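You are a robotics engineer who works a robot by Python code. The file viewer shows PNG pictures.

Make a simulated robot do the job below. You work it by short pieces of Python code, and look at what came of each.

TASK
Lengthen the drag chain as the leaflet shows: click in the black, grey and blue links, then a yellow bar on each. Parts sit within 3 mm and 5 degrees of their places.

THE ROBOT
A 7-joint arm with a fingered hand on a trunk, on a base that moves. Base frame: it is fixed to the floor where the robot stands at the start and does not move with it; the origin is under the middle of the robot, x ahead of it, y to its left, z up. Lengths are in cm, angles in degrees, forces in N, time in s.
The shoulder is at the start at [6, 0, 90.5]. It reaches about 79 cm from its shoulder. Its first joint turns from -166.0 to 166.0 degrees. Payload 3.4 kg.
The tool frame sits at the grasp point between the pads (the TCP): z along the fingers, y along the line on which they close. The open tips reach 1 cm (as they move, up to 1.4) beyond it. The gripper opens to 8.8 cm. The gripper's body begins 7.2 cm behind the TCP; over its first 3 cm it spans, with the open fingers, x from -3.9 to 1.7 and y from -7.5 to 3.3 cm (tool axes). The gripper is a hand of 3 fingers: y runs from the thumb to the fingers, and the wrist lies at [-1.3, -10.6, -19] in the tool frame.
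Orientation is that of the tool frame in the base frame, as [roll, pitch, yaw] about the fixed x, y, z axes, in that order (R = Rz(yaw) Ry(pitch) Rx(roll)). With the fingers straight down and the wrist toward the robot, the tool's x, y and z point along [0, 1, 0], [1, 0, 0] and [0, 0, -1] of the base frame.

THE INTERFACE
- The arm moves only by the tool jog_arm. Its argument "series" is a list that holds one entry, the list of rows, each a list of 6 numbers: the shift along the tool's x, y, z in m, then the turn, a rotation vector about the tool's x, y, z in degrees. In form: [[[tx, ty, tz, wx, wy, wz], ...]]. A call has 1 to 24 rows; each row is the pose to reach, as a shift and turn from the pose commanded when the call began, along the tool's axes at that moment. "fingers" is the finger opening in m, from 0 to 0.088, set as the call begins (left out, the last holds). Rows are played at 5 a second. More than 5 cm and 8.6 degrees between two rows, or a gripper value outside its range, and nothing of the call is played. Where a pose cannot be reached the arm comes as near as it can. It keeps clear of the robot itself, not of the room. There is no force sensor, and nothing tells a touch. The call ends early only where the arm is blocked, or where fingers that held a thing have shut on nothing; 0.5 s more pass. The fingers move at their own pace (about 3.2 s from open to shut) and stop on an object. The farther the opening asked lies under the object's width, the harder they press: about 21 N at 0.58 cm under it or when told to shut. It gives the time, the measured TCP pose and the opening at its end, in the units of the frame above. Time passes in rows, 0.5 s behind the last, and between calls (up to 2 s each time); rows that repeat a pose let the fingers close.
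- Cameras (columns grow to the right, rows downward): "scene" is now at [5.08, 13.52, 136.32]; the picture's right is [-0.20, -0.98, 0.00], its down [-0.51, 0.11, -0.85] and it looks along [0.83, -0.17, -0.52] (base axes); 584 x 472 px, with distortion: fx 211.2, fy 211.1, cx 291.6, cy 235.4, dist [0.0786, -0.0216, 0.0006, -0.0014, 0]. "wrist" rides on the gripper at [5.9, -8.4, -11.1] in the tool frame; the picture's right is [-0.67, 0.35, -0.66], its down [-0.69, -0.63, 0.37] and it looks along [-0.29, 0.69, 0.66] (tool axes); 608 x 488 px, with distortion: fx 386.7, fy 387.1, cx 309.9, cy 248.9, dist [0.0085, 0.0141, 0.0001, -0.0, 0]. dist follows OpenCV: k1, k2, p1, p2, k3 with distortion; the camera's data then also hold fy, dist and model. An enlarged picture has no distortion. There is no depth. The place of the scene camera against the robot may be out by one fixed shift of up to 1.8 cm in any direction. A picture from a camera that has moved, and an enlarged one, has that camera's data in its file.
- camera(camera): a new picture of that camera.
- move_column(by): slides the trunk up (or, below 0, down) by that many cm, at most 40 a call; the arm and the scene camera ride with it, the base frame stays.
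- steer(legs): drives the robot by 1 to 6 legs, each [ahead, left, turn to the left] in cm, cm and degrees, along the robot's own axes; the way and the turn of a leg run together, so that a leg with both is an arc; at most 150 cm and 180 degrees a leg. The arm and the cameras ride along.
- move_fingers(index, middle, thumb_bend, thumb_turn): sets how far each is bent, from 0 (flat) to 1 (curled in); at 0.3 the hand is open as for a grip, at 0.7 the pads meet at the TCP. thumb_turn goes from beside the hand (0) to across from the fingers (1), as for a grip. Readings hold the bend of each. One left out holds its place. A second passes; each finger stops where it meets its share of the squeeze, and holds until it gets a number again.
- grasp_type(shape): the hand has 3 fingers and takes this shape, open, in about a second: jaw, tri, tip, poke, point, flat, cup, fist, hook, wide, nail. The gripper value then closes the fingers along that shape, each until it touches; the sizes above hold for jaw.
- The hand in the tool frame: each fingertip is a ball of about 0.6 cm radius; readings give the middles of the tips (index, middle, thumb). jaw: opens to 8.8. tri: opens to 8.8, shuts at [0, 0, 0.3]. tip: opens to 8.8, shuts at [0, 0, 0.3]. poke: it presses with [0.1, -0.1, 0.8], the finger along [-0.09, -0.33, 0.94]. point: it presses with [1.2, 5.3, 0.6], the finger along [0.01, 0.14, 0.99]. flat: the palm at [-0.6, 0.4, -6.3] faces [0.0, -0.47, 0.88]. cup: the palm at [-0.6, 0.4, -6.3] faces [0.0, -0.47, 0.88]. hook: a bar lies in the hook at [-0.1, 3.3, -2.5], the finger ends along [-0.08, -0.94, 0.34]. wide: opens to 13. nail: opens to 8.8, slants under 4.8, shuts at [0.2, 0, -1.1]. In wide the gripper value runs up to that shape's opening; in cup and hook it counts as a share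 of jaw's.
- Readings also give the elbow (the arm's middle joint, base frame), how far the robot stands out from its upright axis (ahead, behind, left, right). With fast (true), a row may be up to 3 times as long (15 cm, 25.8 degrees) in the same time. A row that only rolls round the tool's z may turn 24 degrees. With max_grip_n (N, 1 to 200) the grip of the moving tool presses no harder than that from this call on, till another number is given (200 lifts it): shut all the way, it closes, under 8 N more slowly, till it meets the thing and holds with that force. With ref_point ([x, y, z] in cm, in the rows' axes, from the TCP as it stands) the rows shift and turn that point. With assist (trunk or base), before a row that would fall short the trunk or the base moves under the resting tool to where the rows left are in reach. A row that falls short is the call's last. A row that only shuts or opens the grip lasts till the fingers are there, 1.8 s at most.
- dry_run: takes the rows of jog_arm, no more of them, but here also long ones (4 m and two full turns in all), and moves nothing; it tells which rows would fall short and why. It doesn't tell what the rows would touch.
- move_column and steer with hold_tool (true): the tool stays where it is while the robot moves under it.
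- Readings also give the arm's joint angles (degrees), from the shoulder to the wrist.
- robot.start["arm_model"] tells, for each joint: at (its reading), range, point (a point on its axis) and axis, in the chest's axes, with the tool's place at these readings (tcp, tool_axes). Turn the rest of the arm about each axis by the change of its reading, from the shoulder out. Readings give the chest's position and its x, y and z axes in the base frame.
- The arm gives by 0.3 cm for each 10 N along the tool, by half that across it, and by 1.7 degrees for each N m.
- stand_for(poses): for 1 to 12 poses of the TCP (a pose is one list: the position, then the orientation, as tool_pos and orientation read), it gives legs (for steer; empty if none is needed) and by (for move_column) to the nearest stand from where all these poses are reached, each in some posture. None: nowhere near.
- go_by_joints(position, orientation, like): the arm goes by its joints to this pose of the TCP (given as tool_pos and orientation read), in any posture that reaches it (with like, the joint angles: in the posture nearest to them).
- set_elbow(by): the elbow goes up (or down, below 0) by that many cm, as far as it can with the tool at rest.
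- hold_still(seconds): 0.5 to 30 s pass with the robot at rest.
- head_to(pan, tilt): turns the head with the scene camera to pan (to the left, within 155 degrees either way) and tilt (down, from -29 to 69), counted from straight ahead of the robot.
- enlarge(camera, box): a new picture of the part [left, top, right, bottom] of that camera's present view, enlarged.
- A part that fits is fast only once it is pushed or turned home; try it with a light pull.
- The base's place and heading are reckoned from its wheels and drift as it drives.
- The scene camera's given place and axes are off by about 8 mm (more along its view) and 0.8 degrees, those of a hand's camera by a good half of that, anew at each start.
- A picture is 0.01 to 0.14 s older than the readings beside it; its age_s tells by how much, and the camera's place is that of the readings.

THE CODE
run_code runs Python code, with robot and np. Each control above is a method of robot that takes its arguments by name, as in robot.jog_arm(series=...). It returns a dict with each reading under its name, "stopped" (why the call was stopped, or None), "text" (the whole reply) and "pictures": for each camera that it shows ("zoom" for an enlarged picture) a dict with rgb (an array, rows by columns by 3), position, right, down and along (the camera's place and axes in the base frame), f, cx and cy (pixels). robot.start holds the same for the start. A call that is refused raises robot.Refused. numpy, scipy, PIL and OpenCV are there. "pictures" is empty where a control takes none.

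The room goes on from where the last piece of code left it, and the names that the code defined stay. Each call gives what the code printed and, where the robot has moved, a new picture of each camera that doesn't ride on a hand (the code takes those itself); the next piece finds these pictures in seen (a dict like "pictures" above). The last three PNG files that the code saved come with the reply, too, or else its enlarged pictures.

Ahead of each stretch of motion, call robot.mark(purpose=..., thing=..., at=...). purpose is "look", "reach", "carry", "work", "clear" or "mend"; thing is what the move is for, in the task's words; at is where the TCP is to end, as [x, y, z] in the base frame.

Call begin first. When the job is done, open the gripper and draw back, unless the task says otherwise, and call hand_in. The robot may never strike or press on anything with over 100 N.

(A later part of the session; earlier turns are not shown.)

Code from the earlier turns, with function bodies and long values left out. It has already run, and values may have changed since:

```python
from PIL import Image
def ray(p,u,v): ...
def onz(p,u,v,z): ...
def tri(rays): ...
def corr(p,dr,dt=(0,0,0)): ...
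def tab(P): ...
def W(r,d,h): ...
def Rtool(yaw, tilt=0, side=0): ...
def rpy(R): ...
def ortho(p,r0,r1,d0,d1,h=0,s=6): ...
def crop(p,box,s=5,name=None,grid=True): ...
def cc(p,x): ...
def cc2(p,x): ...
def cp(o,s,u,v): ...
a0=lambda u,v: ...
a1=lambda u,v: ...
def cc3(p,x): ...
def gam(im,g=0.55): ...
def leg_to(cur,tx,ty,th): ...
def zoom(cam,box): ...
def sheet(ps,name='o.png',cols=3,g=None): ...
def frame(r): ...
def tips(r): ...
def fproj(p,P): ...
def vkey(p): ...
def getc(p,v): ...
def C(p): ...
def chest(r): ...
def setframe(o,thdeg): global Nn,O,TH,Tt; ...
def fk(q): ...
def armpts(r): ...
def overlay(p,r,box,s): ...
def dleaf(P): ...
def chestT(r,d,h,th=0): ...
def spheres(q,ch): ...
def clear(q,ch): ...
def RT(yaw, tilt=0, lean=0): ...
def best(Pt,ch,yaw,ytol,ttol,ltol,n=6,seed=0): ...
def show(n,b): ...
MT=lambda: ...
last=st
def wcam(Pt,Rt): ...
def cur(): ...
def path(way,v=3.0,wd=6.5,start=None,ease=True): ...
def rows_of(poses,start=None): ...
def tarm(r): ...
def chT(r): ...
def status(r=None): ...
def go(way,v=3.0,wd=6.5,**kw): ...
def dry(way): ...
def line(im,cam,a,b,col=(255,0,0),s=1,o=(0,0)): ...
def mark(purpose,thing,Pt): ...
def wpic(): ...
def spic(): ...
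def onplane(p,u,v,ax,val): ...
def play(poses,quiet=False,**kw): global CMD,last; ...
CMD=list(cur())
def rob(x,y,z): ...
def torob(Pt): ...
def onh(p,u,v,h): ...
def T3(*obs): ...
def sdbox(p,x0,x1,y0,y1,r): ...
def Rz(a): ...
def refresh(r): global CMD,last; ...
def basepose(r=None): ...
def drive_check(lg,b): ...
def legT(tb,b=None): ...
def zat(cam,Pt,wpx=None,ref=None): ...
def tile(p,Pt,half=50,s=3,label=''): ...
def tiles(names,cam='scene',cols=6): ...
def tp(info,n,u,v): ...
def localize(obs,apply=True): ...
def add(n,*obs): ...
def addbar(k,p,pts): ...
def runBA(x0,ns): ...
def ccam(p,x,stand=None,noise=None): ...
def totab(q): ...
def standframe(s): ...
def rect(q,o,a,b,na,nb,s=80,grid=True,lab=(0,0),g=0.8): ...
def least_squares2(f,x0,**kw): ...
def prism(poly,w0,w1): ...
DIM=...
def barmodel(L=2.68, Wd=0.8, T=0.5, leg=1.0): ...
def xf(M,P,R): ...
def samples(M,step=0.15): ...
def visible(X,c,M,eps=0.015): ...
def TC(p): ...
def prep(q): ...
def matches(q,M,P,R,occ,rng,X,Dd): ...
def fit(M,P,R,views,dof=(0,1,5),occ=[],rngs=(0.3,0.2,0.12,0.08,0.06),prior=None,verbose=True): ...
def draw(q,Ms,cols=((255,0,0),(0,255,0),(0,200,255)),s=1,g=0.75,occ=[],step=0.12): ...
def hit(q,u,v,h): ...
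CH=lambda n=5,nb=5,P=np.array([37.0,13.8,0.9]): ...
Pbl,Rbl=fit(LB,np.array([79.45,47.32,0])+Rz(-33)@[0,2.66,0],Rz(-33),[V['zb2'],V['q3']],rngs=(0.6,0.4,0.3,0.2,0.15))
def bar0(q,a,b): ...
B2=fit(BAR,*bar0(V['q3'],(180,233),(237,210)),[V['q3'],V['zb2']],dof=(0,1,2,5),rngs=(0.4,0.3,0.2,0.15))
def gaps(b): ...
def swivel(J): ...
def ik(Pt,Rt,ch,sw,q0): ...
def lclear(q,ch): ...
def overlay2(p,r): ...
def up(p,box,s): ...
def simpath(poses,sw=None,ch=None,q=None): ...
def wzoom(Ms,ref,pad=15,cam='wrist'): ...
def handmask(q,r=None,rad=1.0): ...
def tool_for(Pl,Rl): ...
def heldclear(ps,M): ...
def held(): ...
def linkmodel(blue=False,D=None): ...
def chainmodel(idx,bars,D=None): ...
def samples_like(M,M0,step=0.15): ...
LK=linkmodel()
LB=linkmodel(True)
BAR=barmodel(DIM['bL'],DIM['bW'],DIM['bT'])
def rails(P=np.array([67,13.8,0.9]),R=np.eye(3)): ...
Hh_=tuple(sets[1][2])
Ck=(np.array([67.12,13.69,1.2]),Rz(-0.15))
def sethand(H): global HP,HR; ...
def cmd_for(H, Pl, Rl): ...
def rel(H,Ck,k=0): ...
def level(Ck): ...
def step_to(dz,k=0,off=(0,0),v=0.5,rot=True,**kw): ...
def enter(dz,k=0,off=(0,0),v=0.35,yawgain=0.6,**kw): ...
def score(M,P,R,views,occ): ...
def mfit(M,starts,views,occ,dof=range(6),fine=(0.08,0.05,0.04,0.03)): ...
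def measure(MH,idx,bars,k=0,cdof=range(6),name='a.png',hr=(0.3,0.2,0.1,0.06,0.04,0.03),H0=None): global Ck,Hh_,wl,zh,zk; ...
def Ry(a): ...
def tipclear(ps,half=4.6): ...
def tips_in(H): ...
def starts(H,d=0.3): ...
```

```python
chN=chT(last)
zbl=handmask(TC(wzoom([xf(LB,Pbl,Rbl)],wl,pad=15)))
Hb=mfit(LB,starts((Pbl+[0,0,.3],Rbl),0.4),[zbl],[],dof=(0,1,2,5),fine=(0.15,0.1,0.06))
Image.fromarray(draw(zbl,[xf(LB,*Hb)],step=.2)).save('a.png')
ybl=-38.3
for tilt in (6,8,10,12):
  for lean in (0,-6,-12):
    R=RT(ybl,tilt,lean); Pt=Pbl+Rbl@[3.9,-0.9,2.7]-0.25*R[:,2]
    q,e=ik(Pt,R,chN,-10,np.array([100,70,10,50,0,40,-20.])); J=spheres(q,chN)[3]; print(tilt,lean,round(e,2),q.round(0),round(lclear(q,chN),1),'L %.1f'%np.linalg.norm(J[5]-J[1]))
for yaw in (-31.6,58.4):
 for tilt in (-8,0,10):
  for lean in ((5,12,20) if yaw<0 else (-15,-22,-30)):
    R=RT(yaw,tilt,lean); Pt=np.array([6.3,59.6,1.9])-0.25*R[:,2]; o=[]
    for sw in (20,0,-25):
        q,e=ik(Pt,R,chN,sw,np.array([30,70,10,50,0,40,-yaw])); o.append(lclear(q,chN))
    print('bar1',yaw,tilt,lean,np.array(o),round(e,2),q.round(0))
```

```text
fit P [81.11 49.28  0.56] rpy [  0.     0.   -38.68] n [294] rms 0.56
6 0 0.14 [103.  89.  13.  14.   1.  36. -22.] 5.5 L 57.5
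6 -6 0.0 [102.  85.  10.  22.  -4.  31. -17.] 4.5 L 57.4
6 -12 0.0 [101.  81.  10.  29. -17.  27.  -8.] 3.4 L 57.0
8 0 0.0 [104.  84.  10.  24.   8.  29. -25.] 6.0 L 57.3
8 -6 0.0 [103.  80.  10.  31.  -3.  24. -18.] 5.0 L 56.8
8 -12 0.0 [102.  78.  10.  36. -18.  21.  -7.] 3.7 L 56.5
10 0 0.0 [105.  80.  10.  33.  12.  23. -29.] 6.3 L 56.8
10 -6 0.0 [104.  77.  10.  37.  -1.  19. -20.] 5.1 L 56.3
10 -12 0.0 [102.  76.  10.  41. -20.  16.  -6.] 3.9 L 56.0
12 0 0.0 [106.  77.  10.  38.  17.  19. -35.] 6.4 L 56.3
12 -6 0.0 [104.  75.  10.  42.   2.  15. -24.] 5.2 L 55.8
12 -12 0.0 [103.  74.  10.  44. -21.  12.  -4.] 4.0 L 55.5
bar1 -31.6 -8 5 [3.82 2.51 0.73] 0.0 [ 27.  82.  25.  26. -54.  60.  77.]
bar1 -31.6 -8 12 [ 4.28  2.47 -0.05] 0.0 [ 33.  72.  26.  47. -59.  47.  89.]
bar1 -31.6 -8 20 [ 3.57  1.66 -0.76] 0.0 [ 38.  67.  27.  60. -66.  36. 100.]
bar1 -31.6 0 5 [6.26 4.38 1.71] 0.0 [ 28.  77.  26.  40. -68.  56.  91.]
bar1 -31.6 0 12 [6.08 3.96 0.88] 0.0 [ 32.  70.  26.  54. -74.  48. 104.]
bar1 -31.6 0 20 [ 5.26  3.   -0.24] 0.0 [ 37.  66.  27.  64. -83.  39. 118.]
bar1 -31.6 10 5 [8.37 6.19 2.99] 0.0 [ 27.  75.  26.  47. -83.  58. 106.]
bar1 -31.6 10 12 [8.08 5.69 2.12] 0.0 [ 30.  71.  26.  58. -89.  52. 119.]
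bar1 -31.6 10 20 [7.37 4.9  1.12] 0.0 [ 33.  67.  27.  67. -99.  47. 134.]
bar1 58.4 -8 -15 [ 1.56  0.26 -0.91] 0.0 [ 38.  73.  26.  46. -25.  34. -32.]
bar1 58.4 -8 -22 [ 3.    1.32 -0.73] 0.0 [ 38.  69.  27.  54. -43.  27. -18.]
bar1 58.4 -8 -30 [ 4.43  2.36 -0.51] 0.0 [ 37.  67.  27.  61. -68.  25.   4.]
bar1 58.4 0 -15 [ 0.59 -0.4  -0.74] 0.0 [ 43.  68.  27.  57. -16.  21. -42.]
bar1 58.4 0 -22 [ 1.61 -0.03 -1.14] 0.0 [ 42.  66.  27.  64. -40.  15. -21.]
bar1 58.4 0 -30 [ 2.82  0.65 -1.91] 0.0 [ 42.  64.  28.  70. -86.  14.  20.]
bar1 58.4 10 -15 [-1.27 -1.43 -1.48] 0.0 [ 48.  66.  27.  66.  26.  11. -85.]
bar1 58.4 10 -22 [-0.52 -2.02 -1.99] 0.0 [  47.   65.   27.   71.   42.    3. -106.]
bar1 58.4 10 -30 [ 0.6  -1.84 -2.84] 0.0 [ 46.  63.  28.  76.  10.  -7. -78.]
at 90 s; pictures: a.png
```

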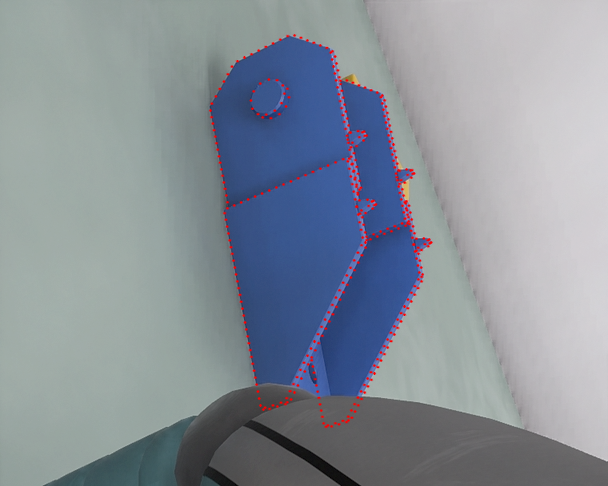

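```python
Pbl=np.array([81.25,49.33,0.35]); ybl=-38.5; Rbl=Rz(ybl)
RG=RT(ybl,10,-8); PG=Pbl+Rbl@[3.9,-0.7,2.45]-0.25*RG[:,2]
S0=(CMD[0]+[0,0,-0.2],CMD[1])
way=[(S0[0]+[0,0,5],CMD[1]),(np.array([79,24,13.]),RT(-12,-2,-9)),(PG+[-1,-1.5,8],RG)]
dry(way+[(PG,RG),(PG+[-1,-1.5,8],RG),(np.array([83,14,10.]),RT(0,10,-8)),(np.array([83,13.8,3.]),RT(0,10,-8))])
ps=path(way,v=3.8,wd=6,start=S0); print(len(ps)); simpath(ps,sw=0); simpath(ps,sw=15);tipclear(ps)
```

```text
every row is in reach
fingertips at the last pose, as now bent (base frame): [[99.5, -62.4, 87.9], [100.1, -63.7, 88.1], [94.3, -65.5, 87.0]]
12
min leaf clearance 6.21, max ik err 0.00 end q [100.  60.  -0.  54.  12.  20. -25.]
min leaf clearance 6.21, max ik err 0.00 end q [ 92.  61. -17.  54.  40.  22. -41.]
tips to leaflet 15.3
at 90 s; pictures: scene
```

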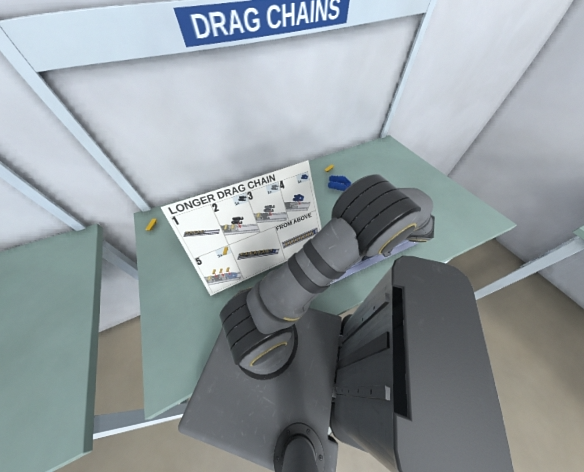

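```python
mark('clear','grey link',S0[0]+[0,0,5])
play([S0]*2,fingers=0.084,quiet=True); print(last['finger_gap'])
assert last['finger_gap']>5.8
mark('reach','blue link',PG)
play(ps); print(swivel(tarm(last)))
wg=wpic(); q=handmask(TC(wzoom([xf(LB,Pbl,Rbl)],wg,pad=30)))
Hb=mfit(LB,starts((Pbl,Rbl)),[q],[],fine=(0.15,0.08,0.05,0.04))
sheet([wg,draw(q,[xf(LB,*Hb)],step=.2)],'a.png')
```

```text
6.12
t 93.7 stop None TCP [82.56 44.52 10.99] err [-0.26 -0.32 -0.05] rot err [ 0.2   0.09 -0.14] gap 7.89
  q [91.6, 59.9, -17.2, 55.3, 40.9, 21.8, -42.1] elbow [48.45 17.99 37.12] wrist [73.27 34.59 27.87] leaf clear 6.34 chest [35.85 -3.1  26.87] trunk [-58.9, 0.1]
14.805052516017806
fit P [81.07 49.59  0.43] rpy [  0.25   0.4  -38.58] n [652] rms 0.50
at 94 s; pictures: scene, a.png
```

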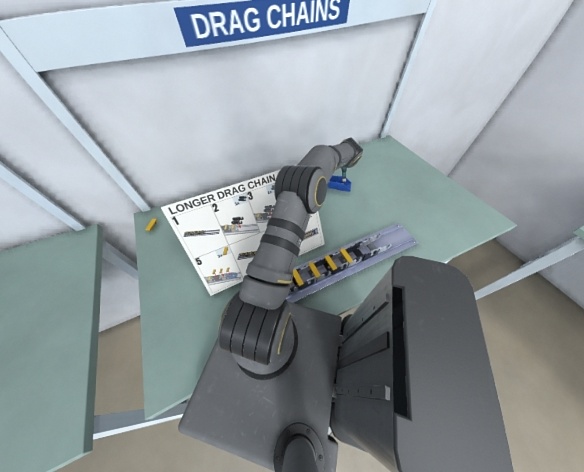

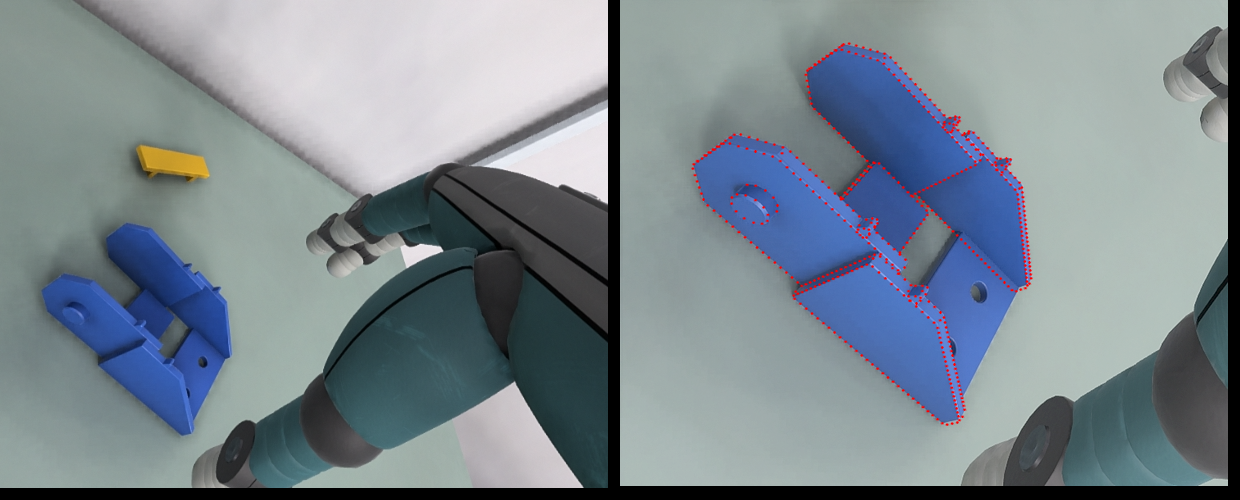

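```python
zbar2=TC(wzoom([xf(BAR,*B2)],wg,pad=20)); print(last['fingertips'])
ybl=rpy(Hb[1])[2]; RG=RT(ybl,10,-8); PG=Hb[0]+Rz(ybl)@[3.8,-0.45,2.3]-0.25*RG[:,2]
err=cur()[0]-CMD[0]
way=[(PG-err+[0,0,4],RG),(PG-err,RG)]; dry(way); qq=simpath([(PG,RG)]); assert lclear(qq,chT(last))>1.5
play(path(way,v=1.4))
wg=wpic(); q=handmask(TC(wzoom([xf(LB,*Hb)],wg,pad=20)))
Hb=mfit(LB,starts(Hb,0.2),[q],[],fine=(0.15,0.08,0.05,0.04)); print(tips_in(Hb))
sheet([wg,draw(q,[xf(LB,*Hb)],step=.2)],'a.png')
```

```text
[[0.42, 4.7, 0.34], [-0.99, 4.71, 0.27], [0.03, -4.94, 0.14]]
every row is in reach
fingertips at the last pose, as now bent (base frame): [[132.6, -51.4, 88.3], [132.3, -52.9, 88.5], [123.2, -49.9, 86.9]]
min leaf clearance 2.90, max ik err 0.00 end q [ 94.  78. -15.  36.  34.  21. -34.]
t 95.8 stop None TCP [83.94 46.74  3.09] err [-0.03 -0.44  0.07] rot err [0.25 0.31 0.03] gap 7.89
  q [93.1, 79.1, -19.2, 34.6, 40.0, 22.2, -35.6] elbow [50.38 18.91 28.64] wrist [74.55 36.77 20.06] leaf clear 2.87 chest [35.86 -3.08 26.87] trunk [-58.9, 0.1]
fit P [80.95 49.5   0.4 ] rpy [  0.13   0.31 -38.68] n [485] rms 0.49
[[ 3.55  4.4   3.12]
 [ 4.94  4.4   3.39]
 [ 4.16 -5.13  1.74]]
at 96 s; pictures: scene, a.png
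```

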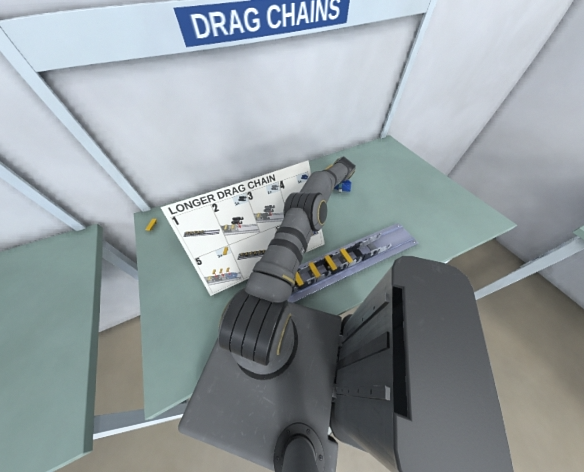

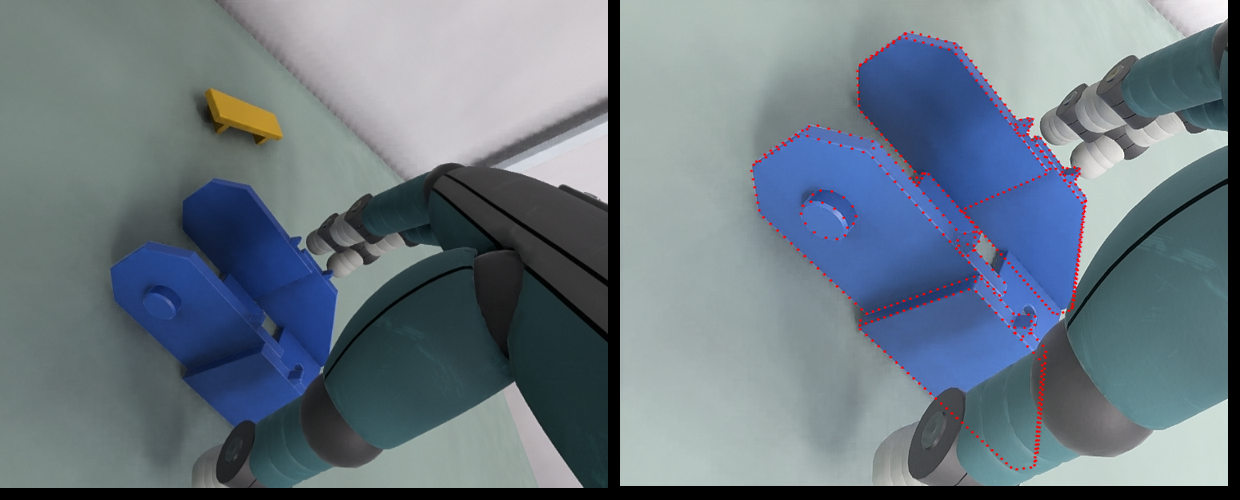

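```python
zbar2b=TC(wzoom([xf(BAR,*B2)],wg,pad=20))
r=play([(CMD[0]+Rz(ybl)@[-0.2,0,-0.25],RG)]*8,fingers=0.0,max_grip_n=15); print(last['fingertips'])
wg=wpic(); q=handmask(TC(wzoom([xf(LB,*Hb)],wg,pad=25)))
Hb=mfit(LB,starts((Hb[0]+Rz(ybl)@[0,-0.3,0],Hb[1])),[q],[],fine=(0.2,0.15,0.1,0.06,0.04,0.03)); print(tips_in(Hb)); sethand(Hb)
sheet([wg,draw(q,[xf(LB,*Hb)],step=.2),zbar2b],'a.png')
```

```text
t 97.5 stop None TCP [83.65 46.93  2.78] err [-0.16 -0.38  0.01] rot err [0.12 0.16 0.03] gap 4.91
  q [92.8, 79.3, -19.1, 34.8, 40.0, 21.8, -35.6] elbow [50.27 19.02 28.55] wrist [74.31 36.95 19.76] leaf clear 2.57 chest [35.84 -3.08 26.87] trunk [-58.9, 0.1]
[[0.45, 3.34, 0.24], [-0.92, 3.28, 0.29], [-0.05, -2.94, 0.22]]
fit P [80.97 49.37  0.37] rpy [  1.11   0.15 -38.49] n [380] rms 0.51
[[ 3.12  3.14  2.64]
 [ 4.49  3.09  2.77]
 [ 3.76 -3.07  1.77]]
at 98 s; pictures: scene, a.png
```

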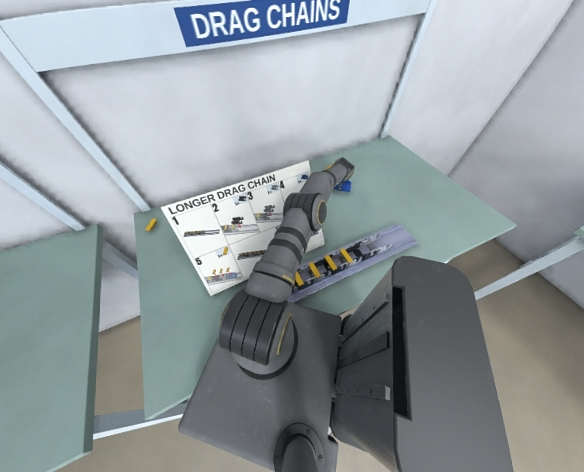

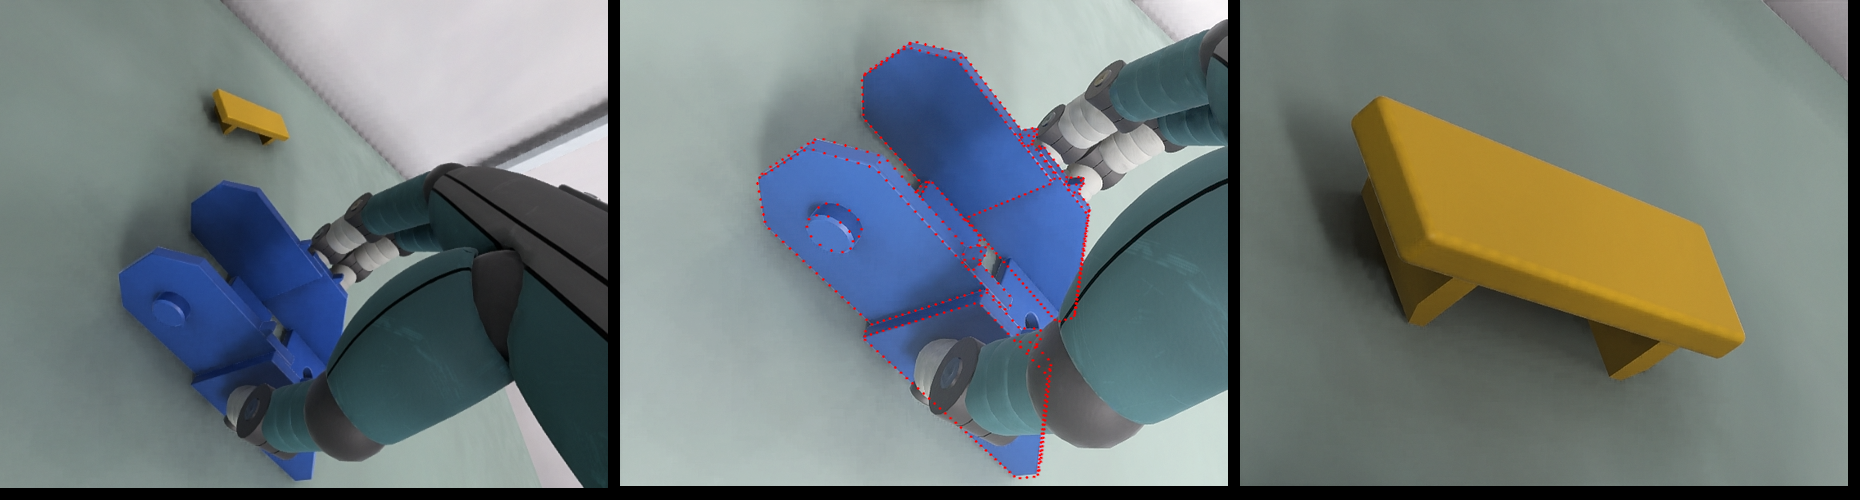

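```python
CK0=(np.array([67.03,13.97,1.21]),Rz(-0.5))
Pi,Ri=tool_for(CK0[0]+CK0[1]@[12,0,5.2],CK0[1]); Pi=Pi+[0.12,0.25,0]; print(Pi)
way=[(CMD[0]+[-0.3,-0.5,4],RG),(np.array([83,39,11.]),RT(-30,10,-8)),(np.array([83,21,13.]),RT(-6,10,-8)),(Pi,Ri)]
ps=path(way,v=3.3,wd=6); print(len(ps)); heldclear(ps,LB); simpath(ps)
mark('carry','blue link',Pi-[0,0,5.2])
play(ps); print(swivel(tarm(last)))
measure(LB,[5,6],[],k=2)
```

```text
[82.76 13.89  8.83]
14
held part to leaflet 16.2
min leaf clearance 2.76, max ik err 0.00 end q [ 125.   54.  -24.   72.   72.   72. -128.]
t 101.3 stop None TCP [82.56 13.75  9.1 ] err [-0.2  -0.14  0.27] rot err [-0.08  0.05  0.04] gap 4.73
  q [130.8, 51.4, -13.2, 73.3, 64.1, 67.0, -126.1] elbow [53.65  3.23 40.54] wrist [81.31  0.53 26.23] leaf clear 21.83 chest [35.86 -3.16 26.87] trunk [-58.9, 0.1]
10.259802248071574
fit P [78.9  13.91  6.56] rpy [ 0.03 -0.07 -0.45] n [405] rms 0.54
fit P [67.1  13.85  1.14] rpy [-0.    0.05 -0.42] n [482, 483] rms 0.54
REL [-0.22  0.14  5.43] [ 0.03 -0.12 -0.02] tips [[0.45, 3.34, 0.24], [-0.94, 3.32, 0.25], [-0.05, -2.94, 0.22]]
at 101 s; pictures: scene, a.png
```

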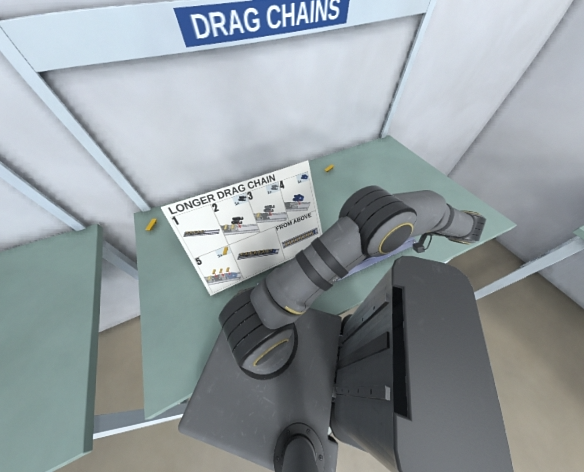

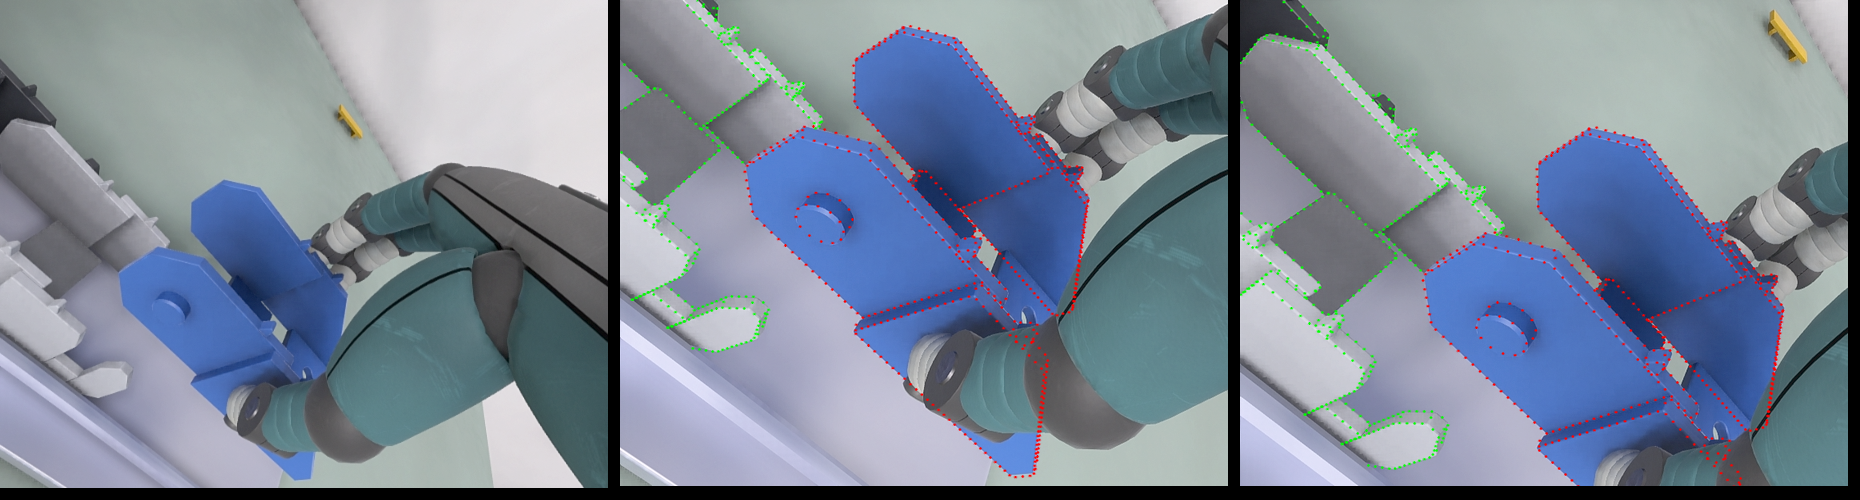

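```python
step_to(3.9,k=2,v=0.6,rot=False)
measure(LB,[5,6],[],k=2)
```

```text
move [ 0.21 -0.14 -1.53]
t 102.7 stop None TCP [82.79 13.56  7.42] err [-0.18 -0.19  0.12] rot err [-0.08  0.05 -0.06] gap 4.73
  q [131.4, 53.8, -12.7, 72.1, 64.6, 66.3, -127.2] elbow [54.23  3.09 39.58] wrist [81.56  0.37 24.66] leaf clear 21.71 chest [35.87 -3.16 26.87] trunk [-58.9, 0.1]
fit P [79.06 13.86  4.94] rpy [ 0.05 -0.12 -0.57] n [395] rms 0.50
fit P [67.03 14.    1.15] rpy [ 0.13  0.05 -0.46] n [557, 597] rms 0.54
REL [ 0.03 -0.03  3.8 ] [-0.08 -0.17 -0.1 ] tips [[0.45, 3.34, 0.24], [-0.94, 3.32, 0.25], [-0.05, -2.94, 0.22]]
at 103 s; pictures: scene, a.png
```

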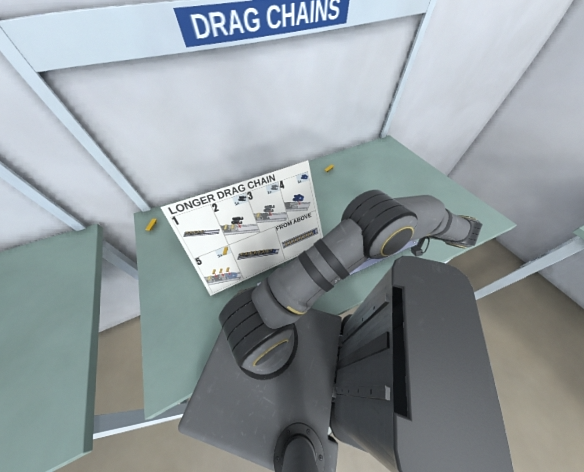

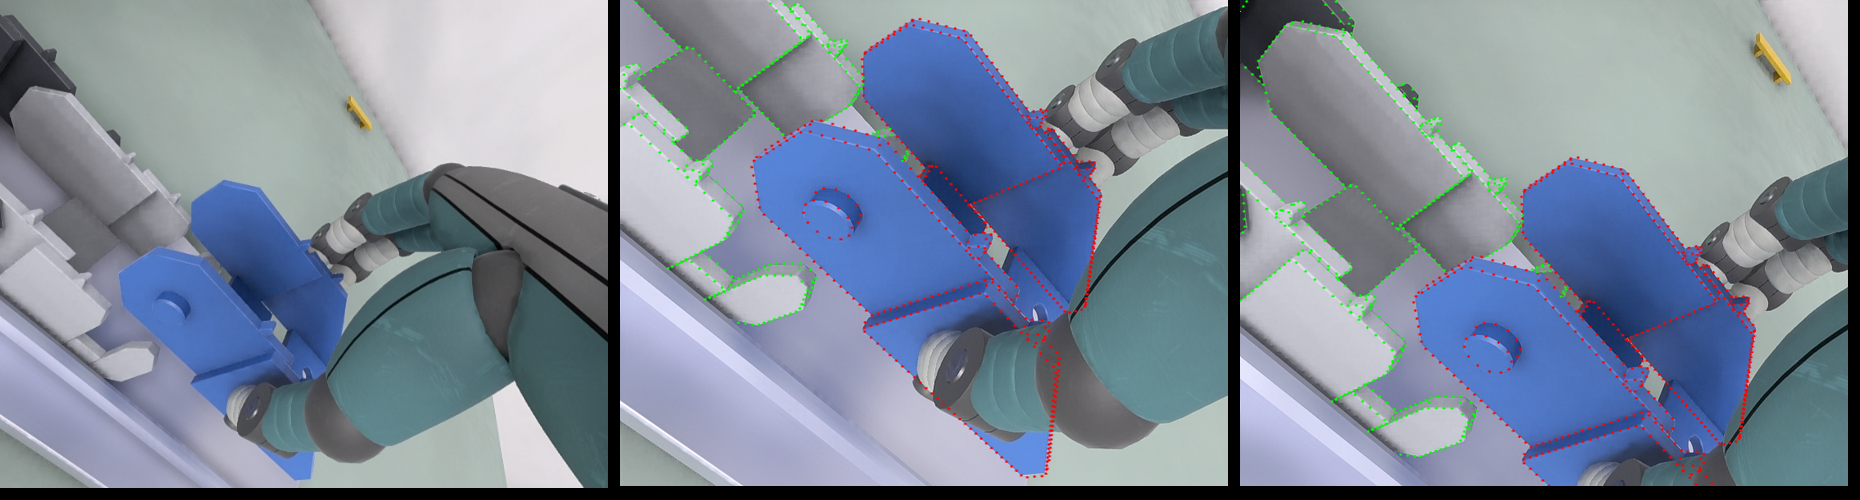

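```python
enter(3.0,k=2,yawgain=0)
measure(LB,[5,6],[],k=2)
```

```text
move [-0.03  0.04 -0.8 ]
t 103.8 stop None TCP [82.81 13.49  6.46] err [-0.13 -0.3  -0.04] rot err [-0.08  0.05  0.04] gap 4.73
  q [131.6, 55.0, -12.5, 71.9, 65.0, 65.7, -128.1] elbow [54.5   3.06 39.09] wrist [81.56  0.31 23.69] leaf clear 21.50 chest [35.87 -3.16 26.87] trunk [-58.9, 0.1]
fit P [79.07 13.79  4.06] rpy [ 0.   -0.16 -0.51] n [386] rms 0.52
fit P [67.03 13.95  1.18] rpy [ 0.12  0.05 -0.47] n [595, 613] rms 0.51
REL [ 0.04 -0.05  2.9 ] [-0.11 -0.21 -0.04] tips [[0.45, 3.34, 0.24], [-0.94, 3.32, 0.25], [-0.05, -2.94, 0.22]]
at 104 s; pictures: scene, a.png
```

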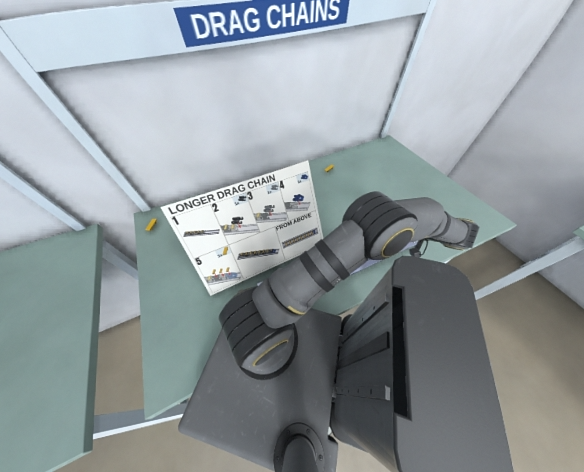

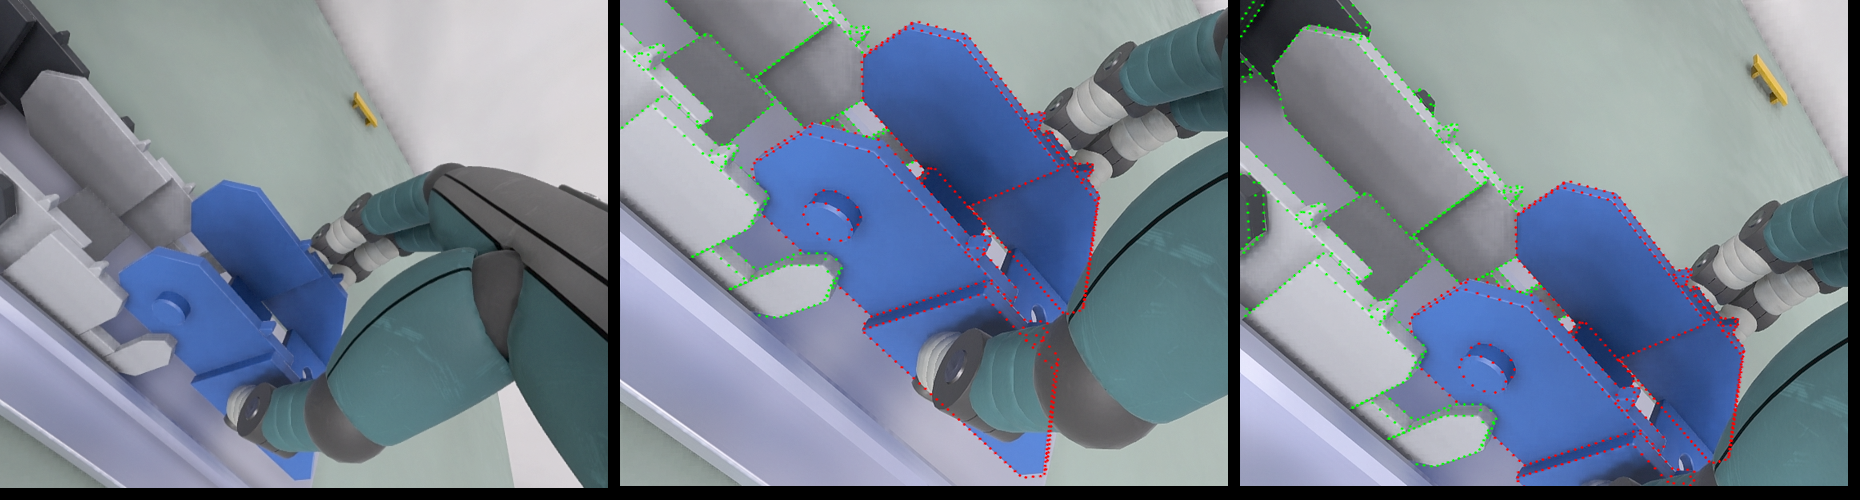

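```python
mark('work','blue link',CMD[0]-[0,0,2.9])
enter(0.0,k=2,yawgain=0,v=0.45)
measure(LB,[5,6],[],k=2,name='c.png')
d,a=rel(Hh_,Ck,2); assert d[2]<0.25 and abs(a).max()<1.5
go([(CMD[0]+[0,0,-0.48-max(d[2],0)],Ry(-0.8)@CMD[1])],v=0.22)
measure(LB,[5,6],[],k=2,H0=Hh_,name='b.png')
assert rel(Hh_,Ck,2)[0][2]<0.07
go([(CMD[0]+[0,0,0.9],CMD[1])],v=0.3)
measure(LB,[5,6],[],k=2,H0=Hh_)
```

```text
move [-0.05  0.06 -2.89]
t 105.7 stop None TCP [82.71 13.8   3.61] err [-0.18 -0.05  0.01] rot err [-0.08  0.05  0.04] gap 4.73
  q [132.2, 58.6, -11.5, 71.0, 66.1, 63.9, -130.5] elbow [55.23  2.95 37.61] wrist [81.51  0.37 20.89] leaf clear 20.77 chest [35.87 -3.17 26.88] trunk [-58.9, 0.1]
fit P [78.99 13.98  1.21] rpy [ 0.01  0.16 -0.09] n [292] rms 0.49
fit P [67.01 14.03  1.11] rpy [-0.05  0.01 -0.47] n [635, 605] rms 0.51
REL [-0.02  0.05  0.1 ] [0.07 0.15 0.38] tips [[0.45, 3.34, 0.24], [-0.94, 3.32, 0.25], [-0.05, -2.94, 0.22]]
t 107.0 stop None TCP [82.69 13.54  3.42] err [-0.21 -0.31  0.4 ] rot err [0.12 0.05 0.07] gap 4.73
  q [132.4, 58.8, -11.2, 71.2, 66.5, 63.5, -131.6] elbow [55.19  2.69 37.53] wrist [81.36  0.14 20.63] leaf clear 20.73 chest [35.8  -3.37 26.87] trunk [-58.9, 0.1]
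fit P [79.08 13.78  1.13] rpy [-2.85 -0.76 -0.1 ] n [212] rms 0.64
fit P [67.02 13.89  1.12] rpy [ 0.22 -0.03 -0.47] n [593, 586] rms 0.47
REL [ 0.06 -0.01  0.01] [-3.08 -0.73  0.37] tips [[0.45, 3.34, 0.24], [-0.91, 3.32, 0.27], [-0.05, -2.94, 0.22]]
t 108.3 stop None TCP [82.75 13.6   3.9 ] err [-0.15 -0.25 -0.02] rot err [-0.08  0.15  0.24] gap 4.7
  q [132.3, 58.0, -11.4, 71.6, 66.2, 63.8, -131.1] elbow [55.27  2.92 37.79] wrist [81.55  0.31 21.06] leaf clear 20.91 chest [36.02 -3.15 26.81] trunk [-58.9, 0.1]
fit P [78.92 13.14  1.63] rpy [-5.47 -2.72 -3.17] n [180] rms 0.46
fit P [67.04 14.04  1.16] rpy [ 0.29 -1.09 -0.6 ] n [498, 480] rms 0.47
REL [-0.11 -0.77  0.24] [-5.8  -1.65 -2.56] tips [[0.45, 3.34, 0.24], [-0.91, 3.32, 0.27], [-0.05, -2.94, 0.22]]
at 108 s; pictures: scene, c.png, b.png, a.png
```

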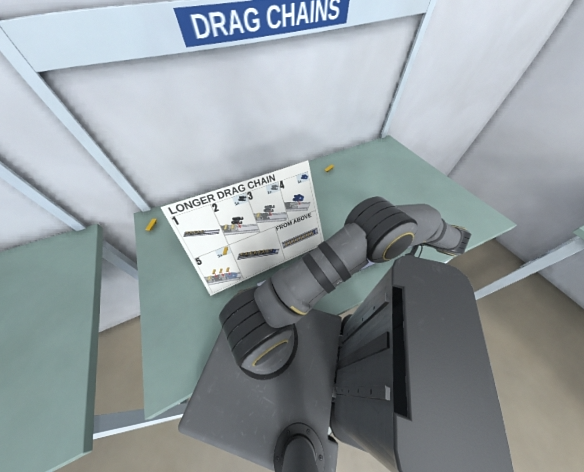

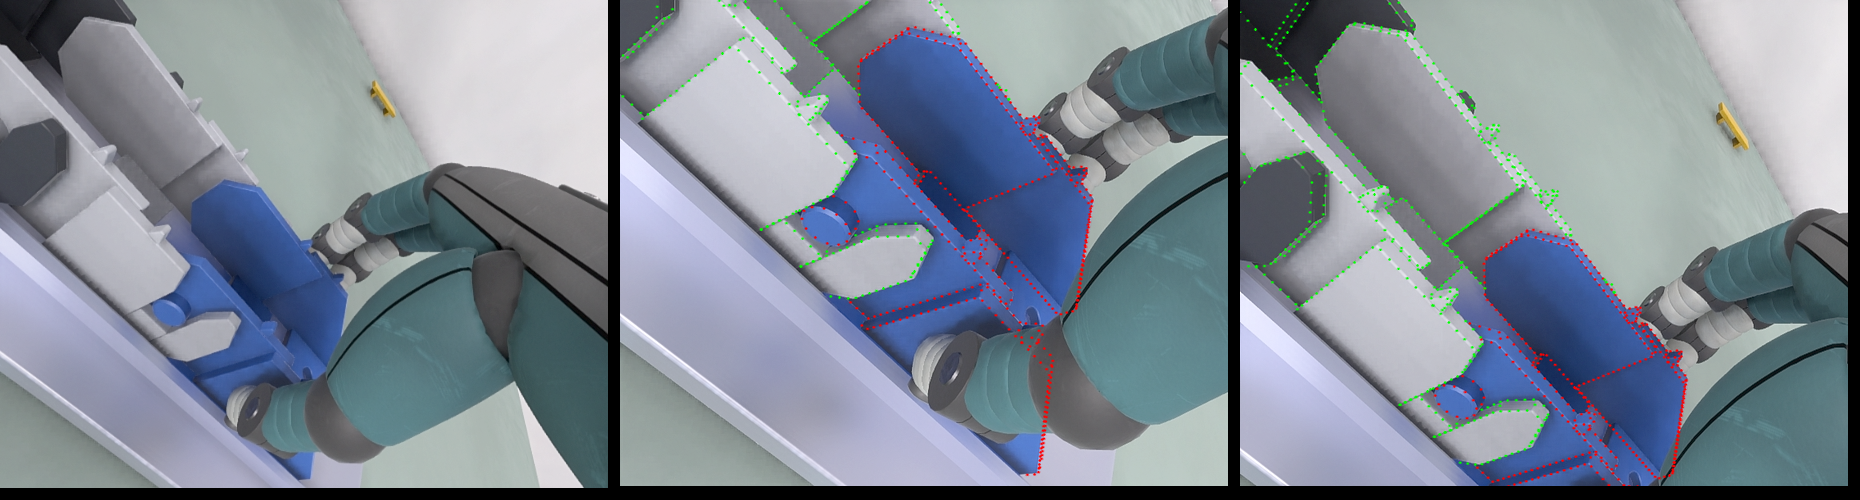

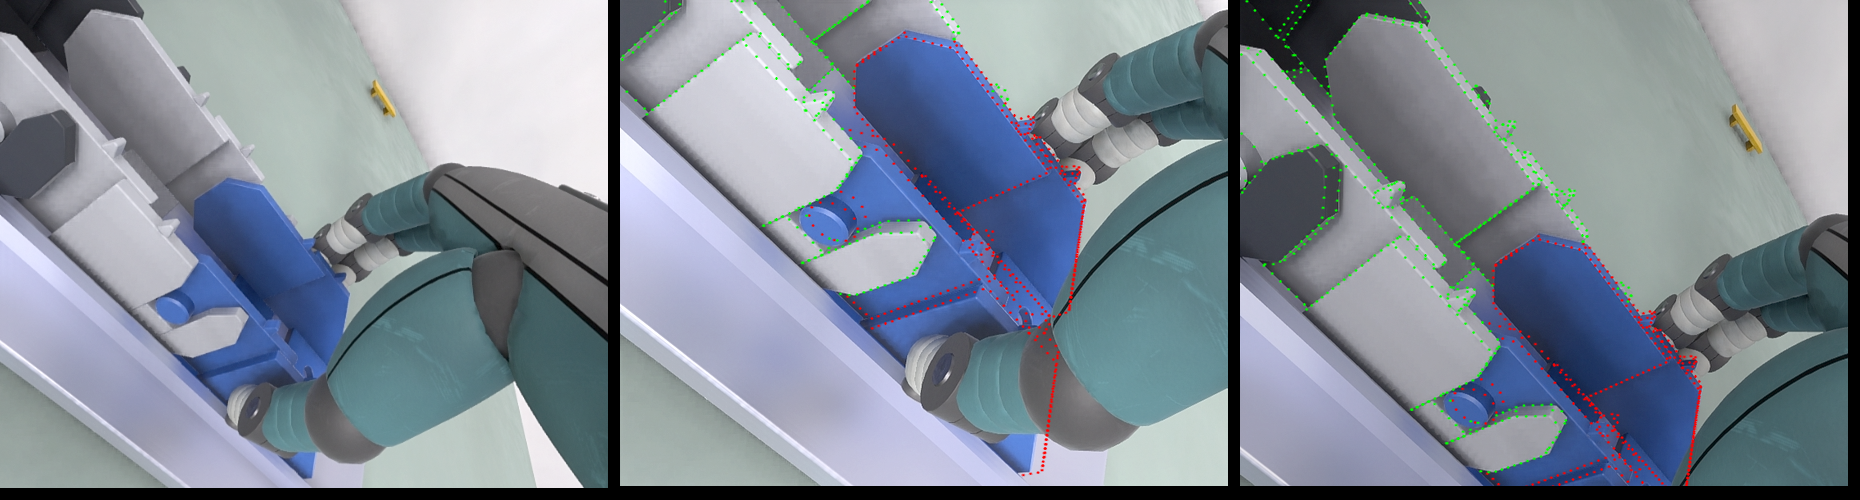

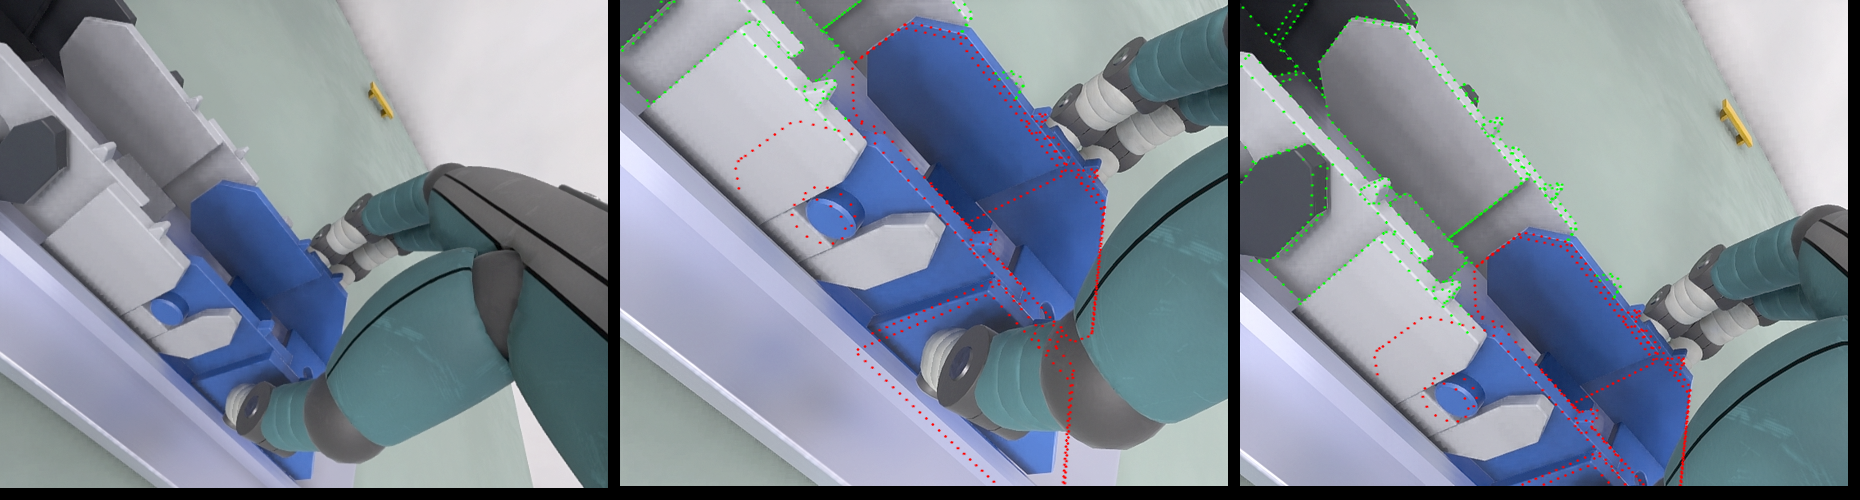

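```python
def check_seat(MH,idx,bars,k,seat,name='a.png',zs=(0,0.15,0.3,0.5)):
    global Hh_,Ck,wl
    wl=wpic(); MC=chainmodel(idx,bars); full=handmask(TC(wl)); zk=handmask(TC(wzoom([xf(chainmodel(idx[-1:],[]),*CK0)],wl)))
    S=lambda c,z=0:(c[0]+c[1]@(np.array(seat)+[0,0,z]),c[1])
    Ck=mfit(MC,starts(CK0,0.15)[:5],[zk,full],xf(MH,*S(CK0))+rails(*CK0))
    zh=handmask(TC(wzoom([xf(MH,*S(Ck))],wl))); occ=xf(MC,*Ck)+rails(*Ck)
    c=[fit(MH,*S(Ck,z),[zh],dof=range(6),occ=occ,rngs=(0.1,0.06,0.04,0.03),verbose=False) for z in zs]; sc=[score(MH,*h,[zh],occ) for h in c]
    Hh_=c[int(np.argmax(sc))]; print('scores',np.round(sc),'REL',Ck[1].T@(Hh_[0]-Ck[0])-seat,rpy(Ck[1].T@Hh_[1])); Ms=[xf(MH,*Hh_),xf(MC,*Ck)]
    return [draw(zh,Ms,step=.2,occ=rails(*Ck)),draw(zk,Ms,step=.2,occ=rails(*Ck))]
ims=check_seat(LB,[5,6],[],2,[12,0,0])
sheet(ims+[zoom('wrist',[110,245,260,365])],'a.png')
```

```text
fit P [67.04 14.03  1.16] rpy [ 0.26 -1.11 -0.57] n [645, 602] rms 0.51
scores [254. 254. 123.  96.] REL [ 0.01  0.01 -0.02] [0.06 0.   0.29]
at 108 s; pictures: a.png
```

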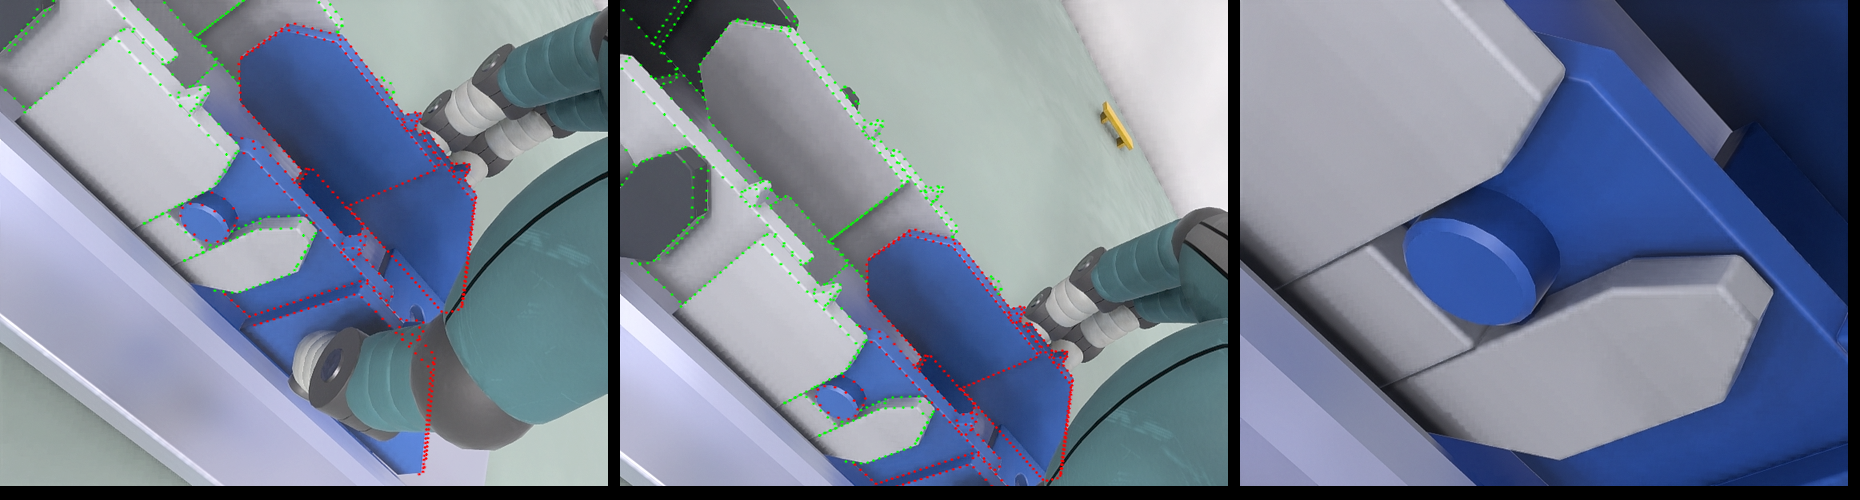

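```python
def barmodel(L=2.68,Wd=0.8,T=0.5,leg=0.9,a=(1.5,1.9,1.65)):
    M=[prism([(-Wd,0),(Wd,0),(Wd,T),(-Wd,T)],-L,L)]
    for g in (1,-1):
        Vv,E,H=prism([(g*a[0],0),(g*a[1],0),(g*a[1],-0.35),(g*a[2],-leg),(g*a[0],-leg)],-0.7,0.7); M+=xf([(Vv,E,H)],np.zeros(3),Rz(90))
    return M
BAR=barmodel(DIM['bL'],DIM['bW'],DIM['bT'])
B2n=mfit(BAR[:1],starts((B2[0]+[-0.3,0.1,0.3],B2[1])),[zbar2,zbar2b],[],dof=(0,1,2,5),fine=(0.15,0.1,0.06))
B2b=fit(BAR[:1],*B2n,[zbar2b],dof=(0,1,2,5),rngs=(0.15,0.1,0.06,0.04))
imb=draw(zbar2b,[xf(BAR,*B2b)],step=.1)
yb=-31.6; RG=RT(yb,0,5); Hq=(np.array([6.45,59.55,1.3]),Rz(yb)); PG=Hq[0]+[0,0,0.28]-RG@[-0.2,0,0.26]
S0=(CMD[0]+[0,0,-0.38],CMD[1])
way=[(S0[0]+[0,0.3,6],CMD[1]),(np.array([75,22,22.]),RT(-3,6,-5)),(np.array([54,38,35.]),RT(-12,2,0)),(np.array([24,51,34.]),RT(-25,0,4)),(np.array([7.5,57.5,21.]),RG),(PG+[0,0,6],RG)]
ps=path(way,v=4.4,wd=7.5,start=S0); print(len(ps)); simpath(ps,sw=-25); tipclear(ps)
mark('clear','blue link',S0[0]+[0,0,6])
play([S0]*2,fingers=0.072,quiet=True); print(last['finger_gap'])
assert last['finger_gap']>5.8
mark('reach','yellow bar',PG)
play(ps); print(swivel(tarm(last)))
wg=wpic(); q=handmask(TC(wzoom([xf(BAR,*Hq)],wg,pad=30)))
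Hq=mfit(BAR,starts(Hq),[q],[],dof=(0,1,2,5),fine=(0.15,0.08,0.05,0.04))
sheet([wg,draw(q,[xf(BAR,*Hq)],step=.1),imb],'a.png')
```

```text
fit P [85.76 59.34  1.02] rpy [  0.     0.   -71.28] n [136, 127] rms 0.86
fit P [85.58 59.15  1.13] rpy [  0.     0.   -71.19] n [124] rms 0.70
31
min leaf clearance 3.80, max ik err 1.07 end q [ 28.  70.  27.  41. -65.  60.  88.]
tips to leaflet 5.0
6.18
t 117.7 stop None TCP [ 6.17 59.47  8.11] err [-0.12 -0.18  0.26] rot err [-0.19 -0.12 -0.24] gap 7.3
  q [25.7, 67.9, 18.4, 42.4, -56.5, 58.4, 86.4] elbow [20.19 23.86 33.55] wrist [ 3.06 49.12 26.83] leaf clear 4.85 chest [35.71 -3.03 26.74] trunk [-58.9, 0.1]
-16.992864766514163
fit P [ 6.37 59.48  1.02] rpy [  0.    0.  -32.4] n [147] rms 0.37
at 118 s; pictures: scene, a.png
```

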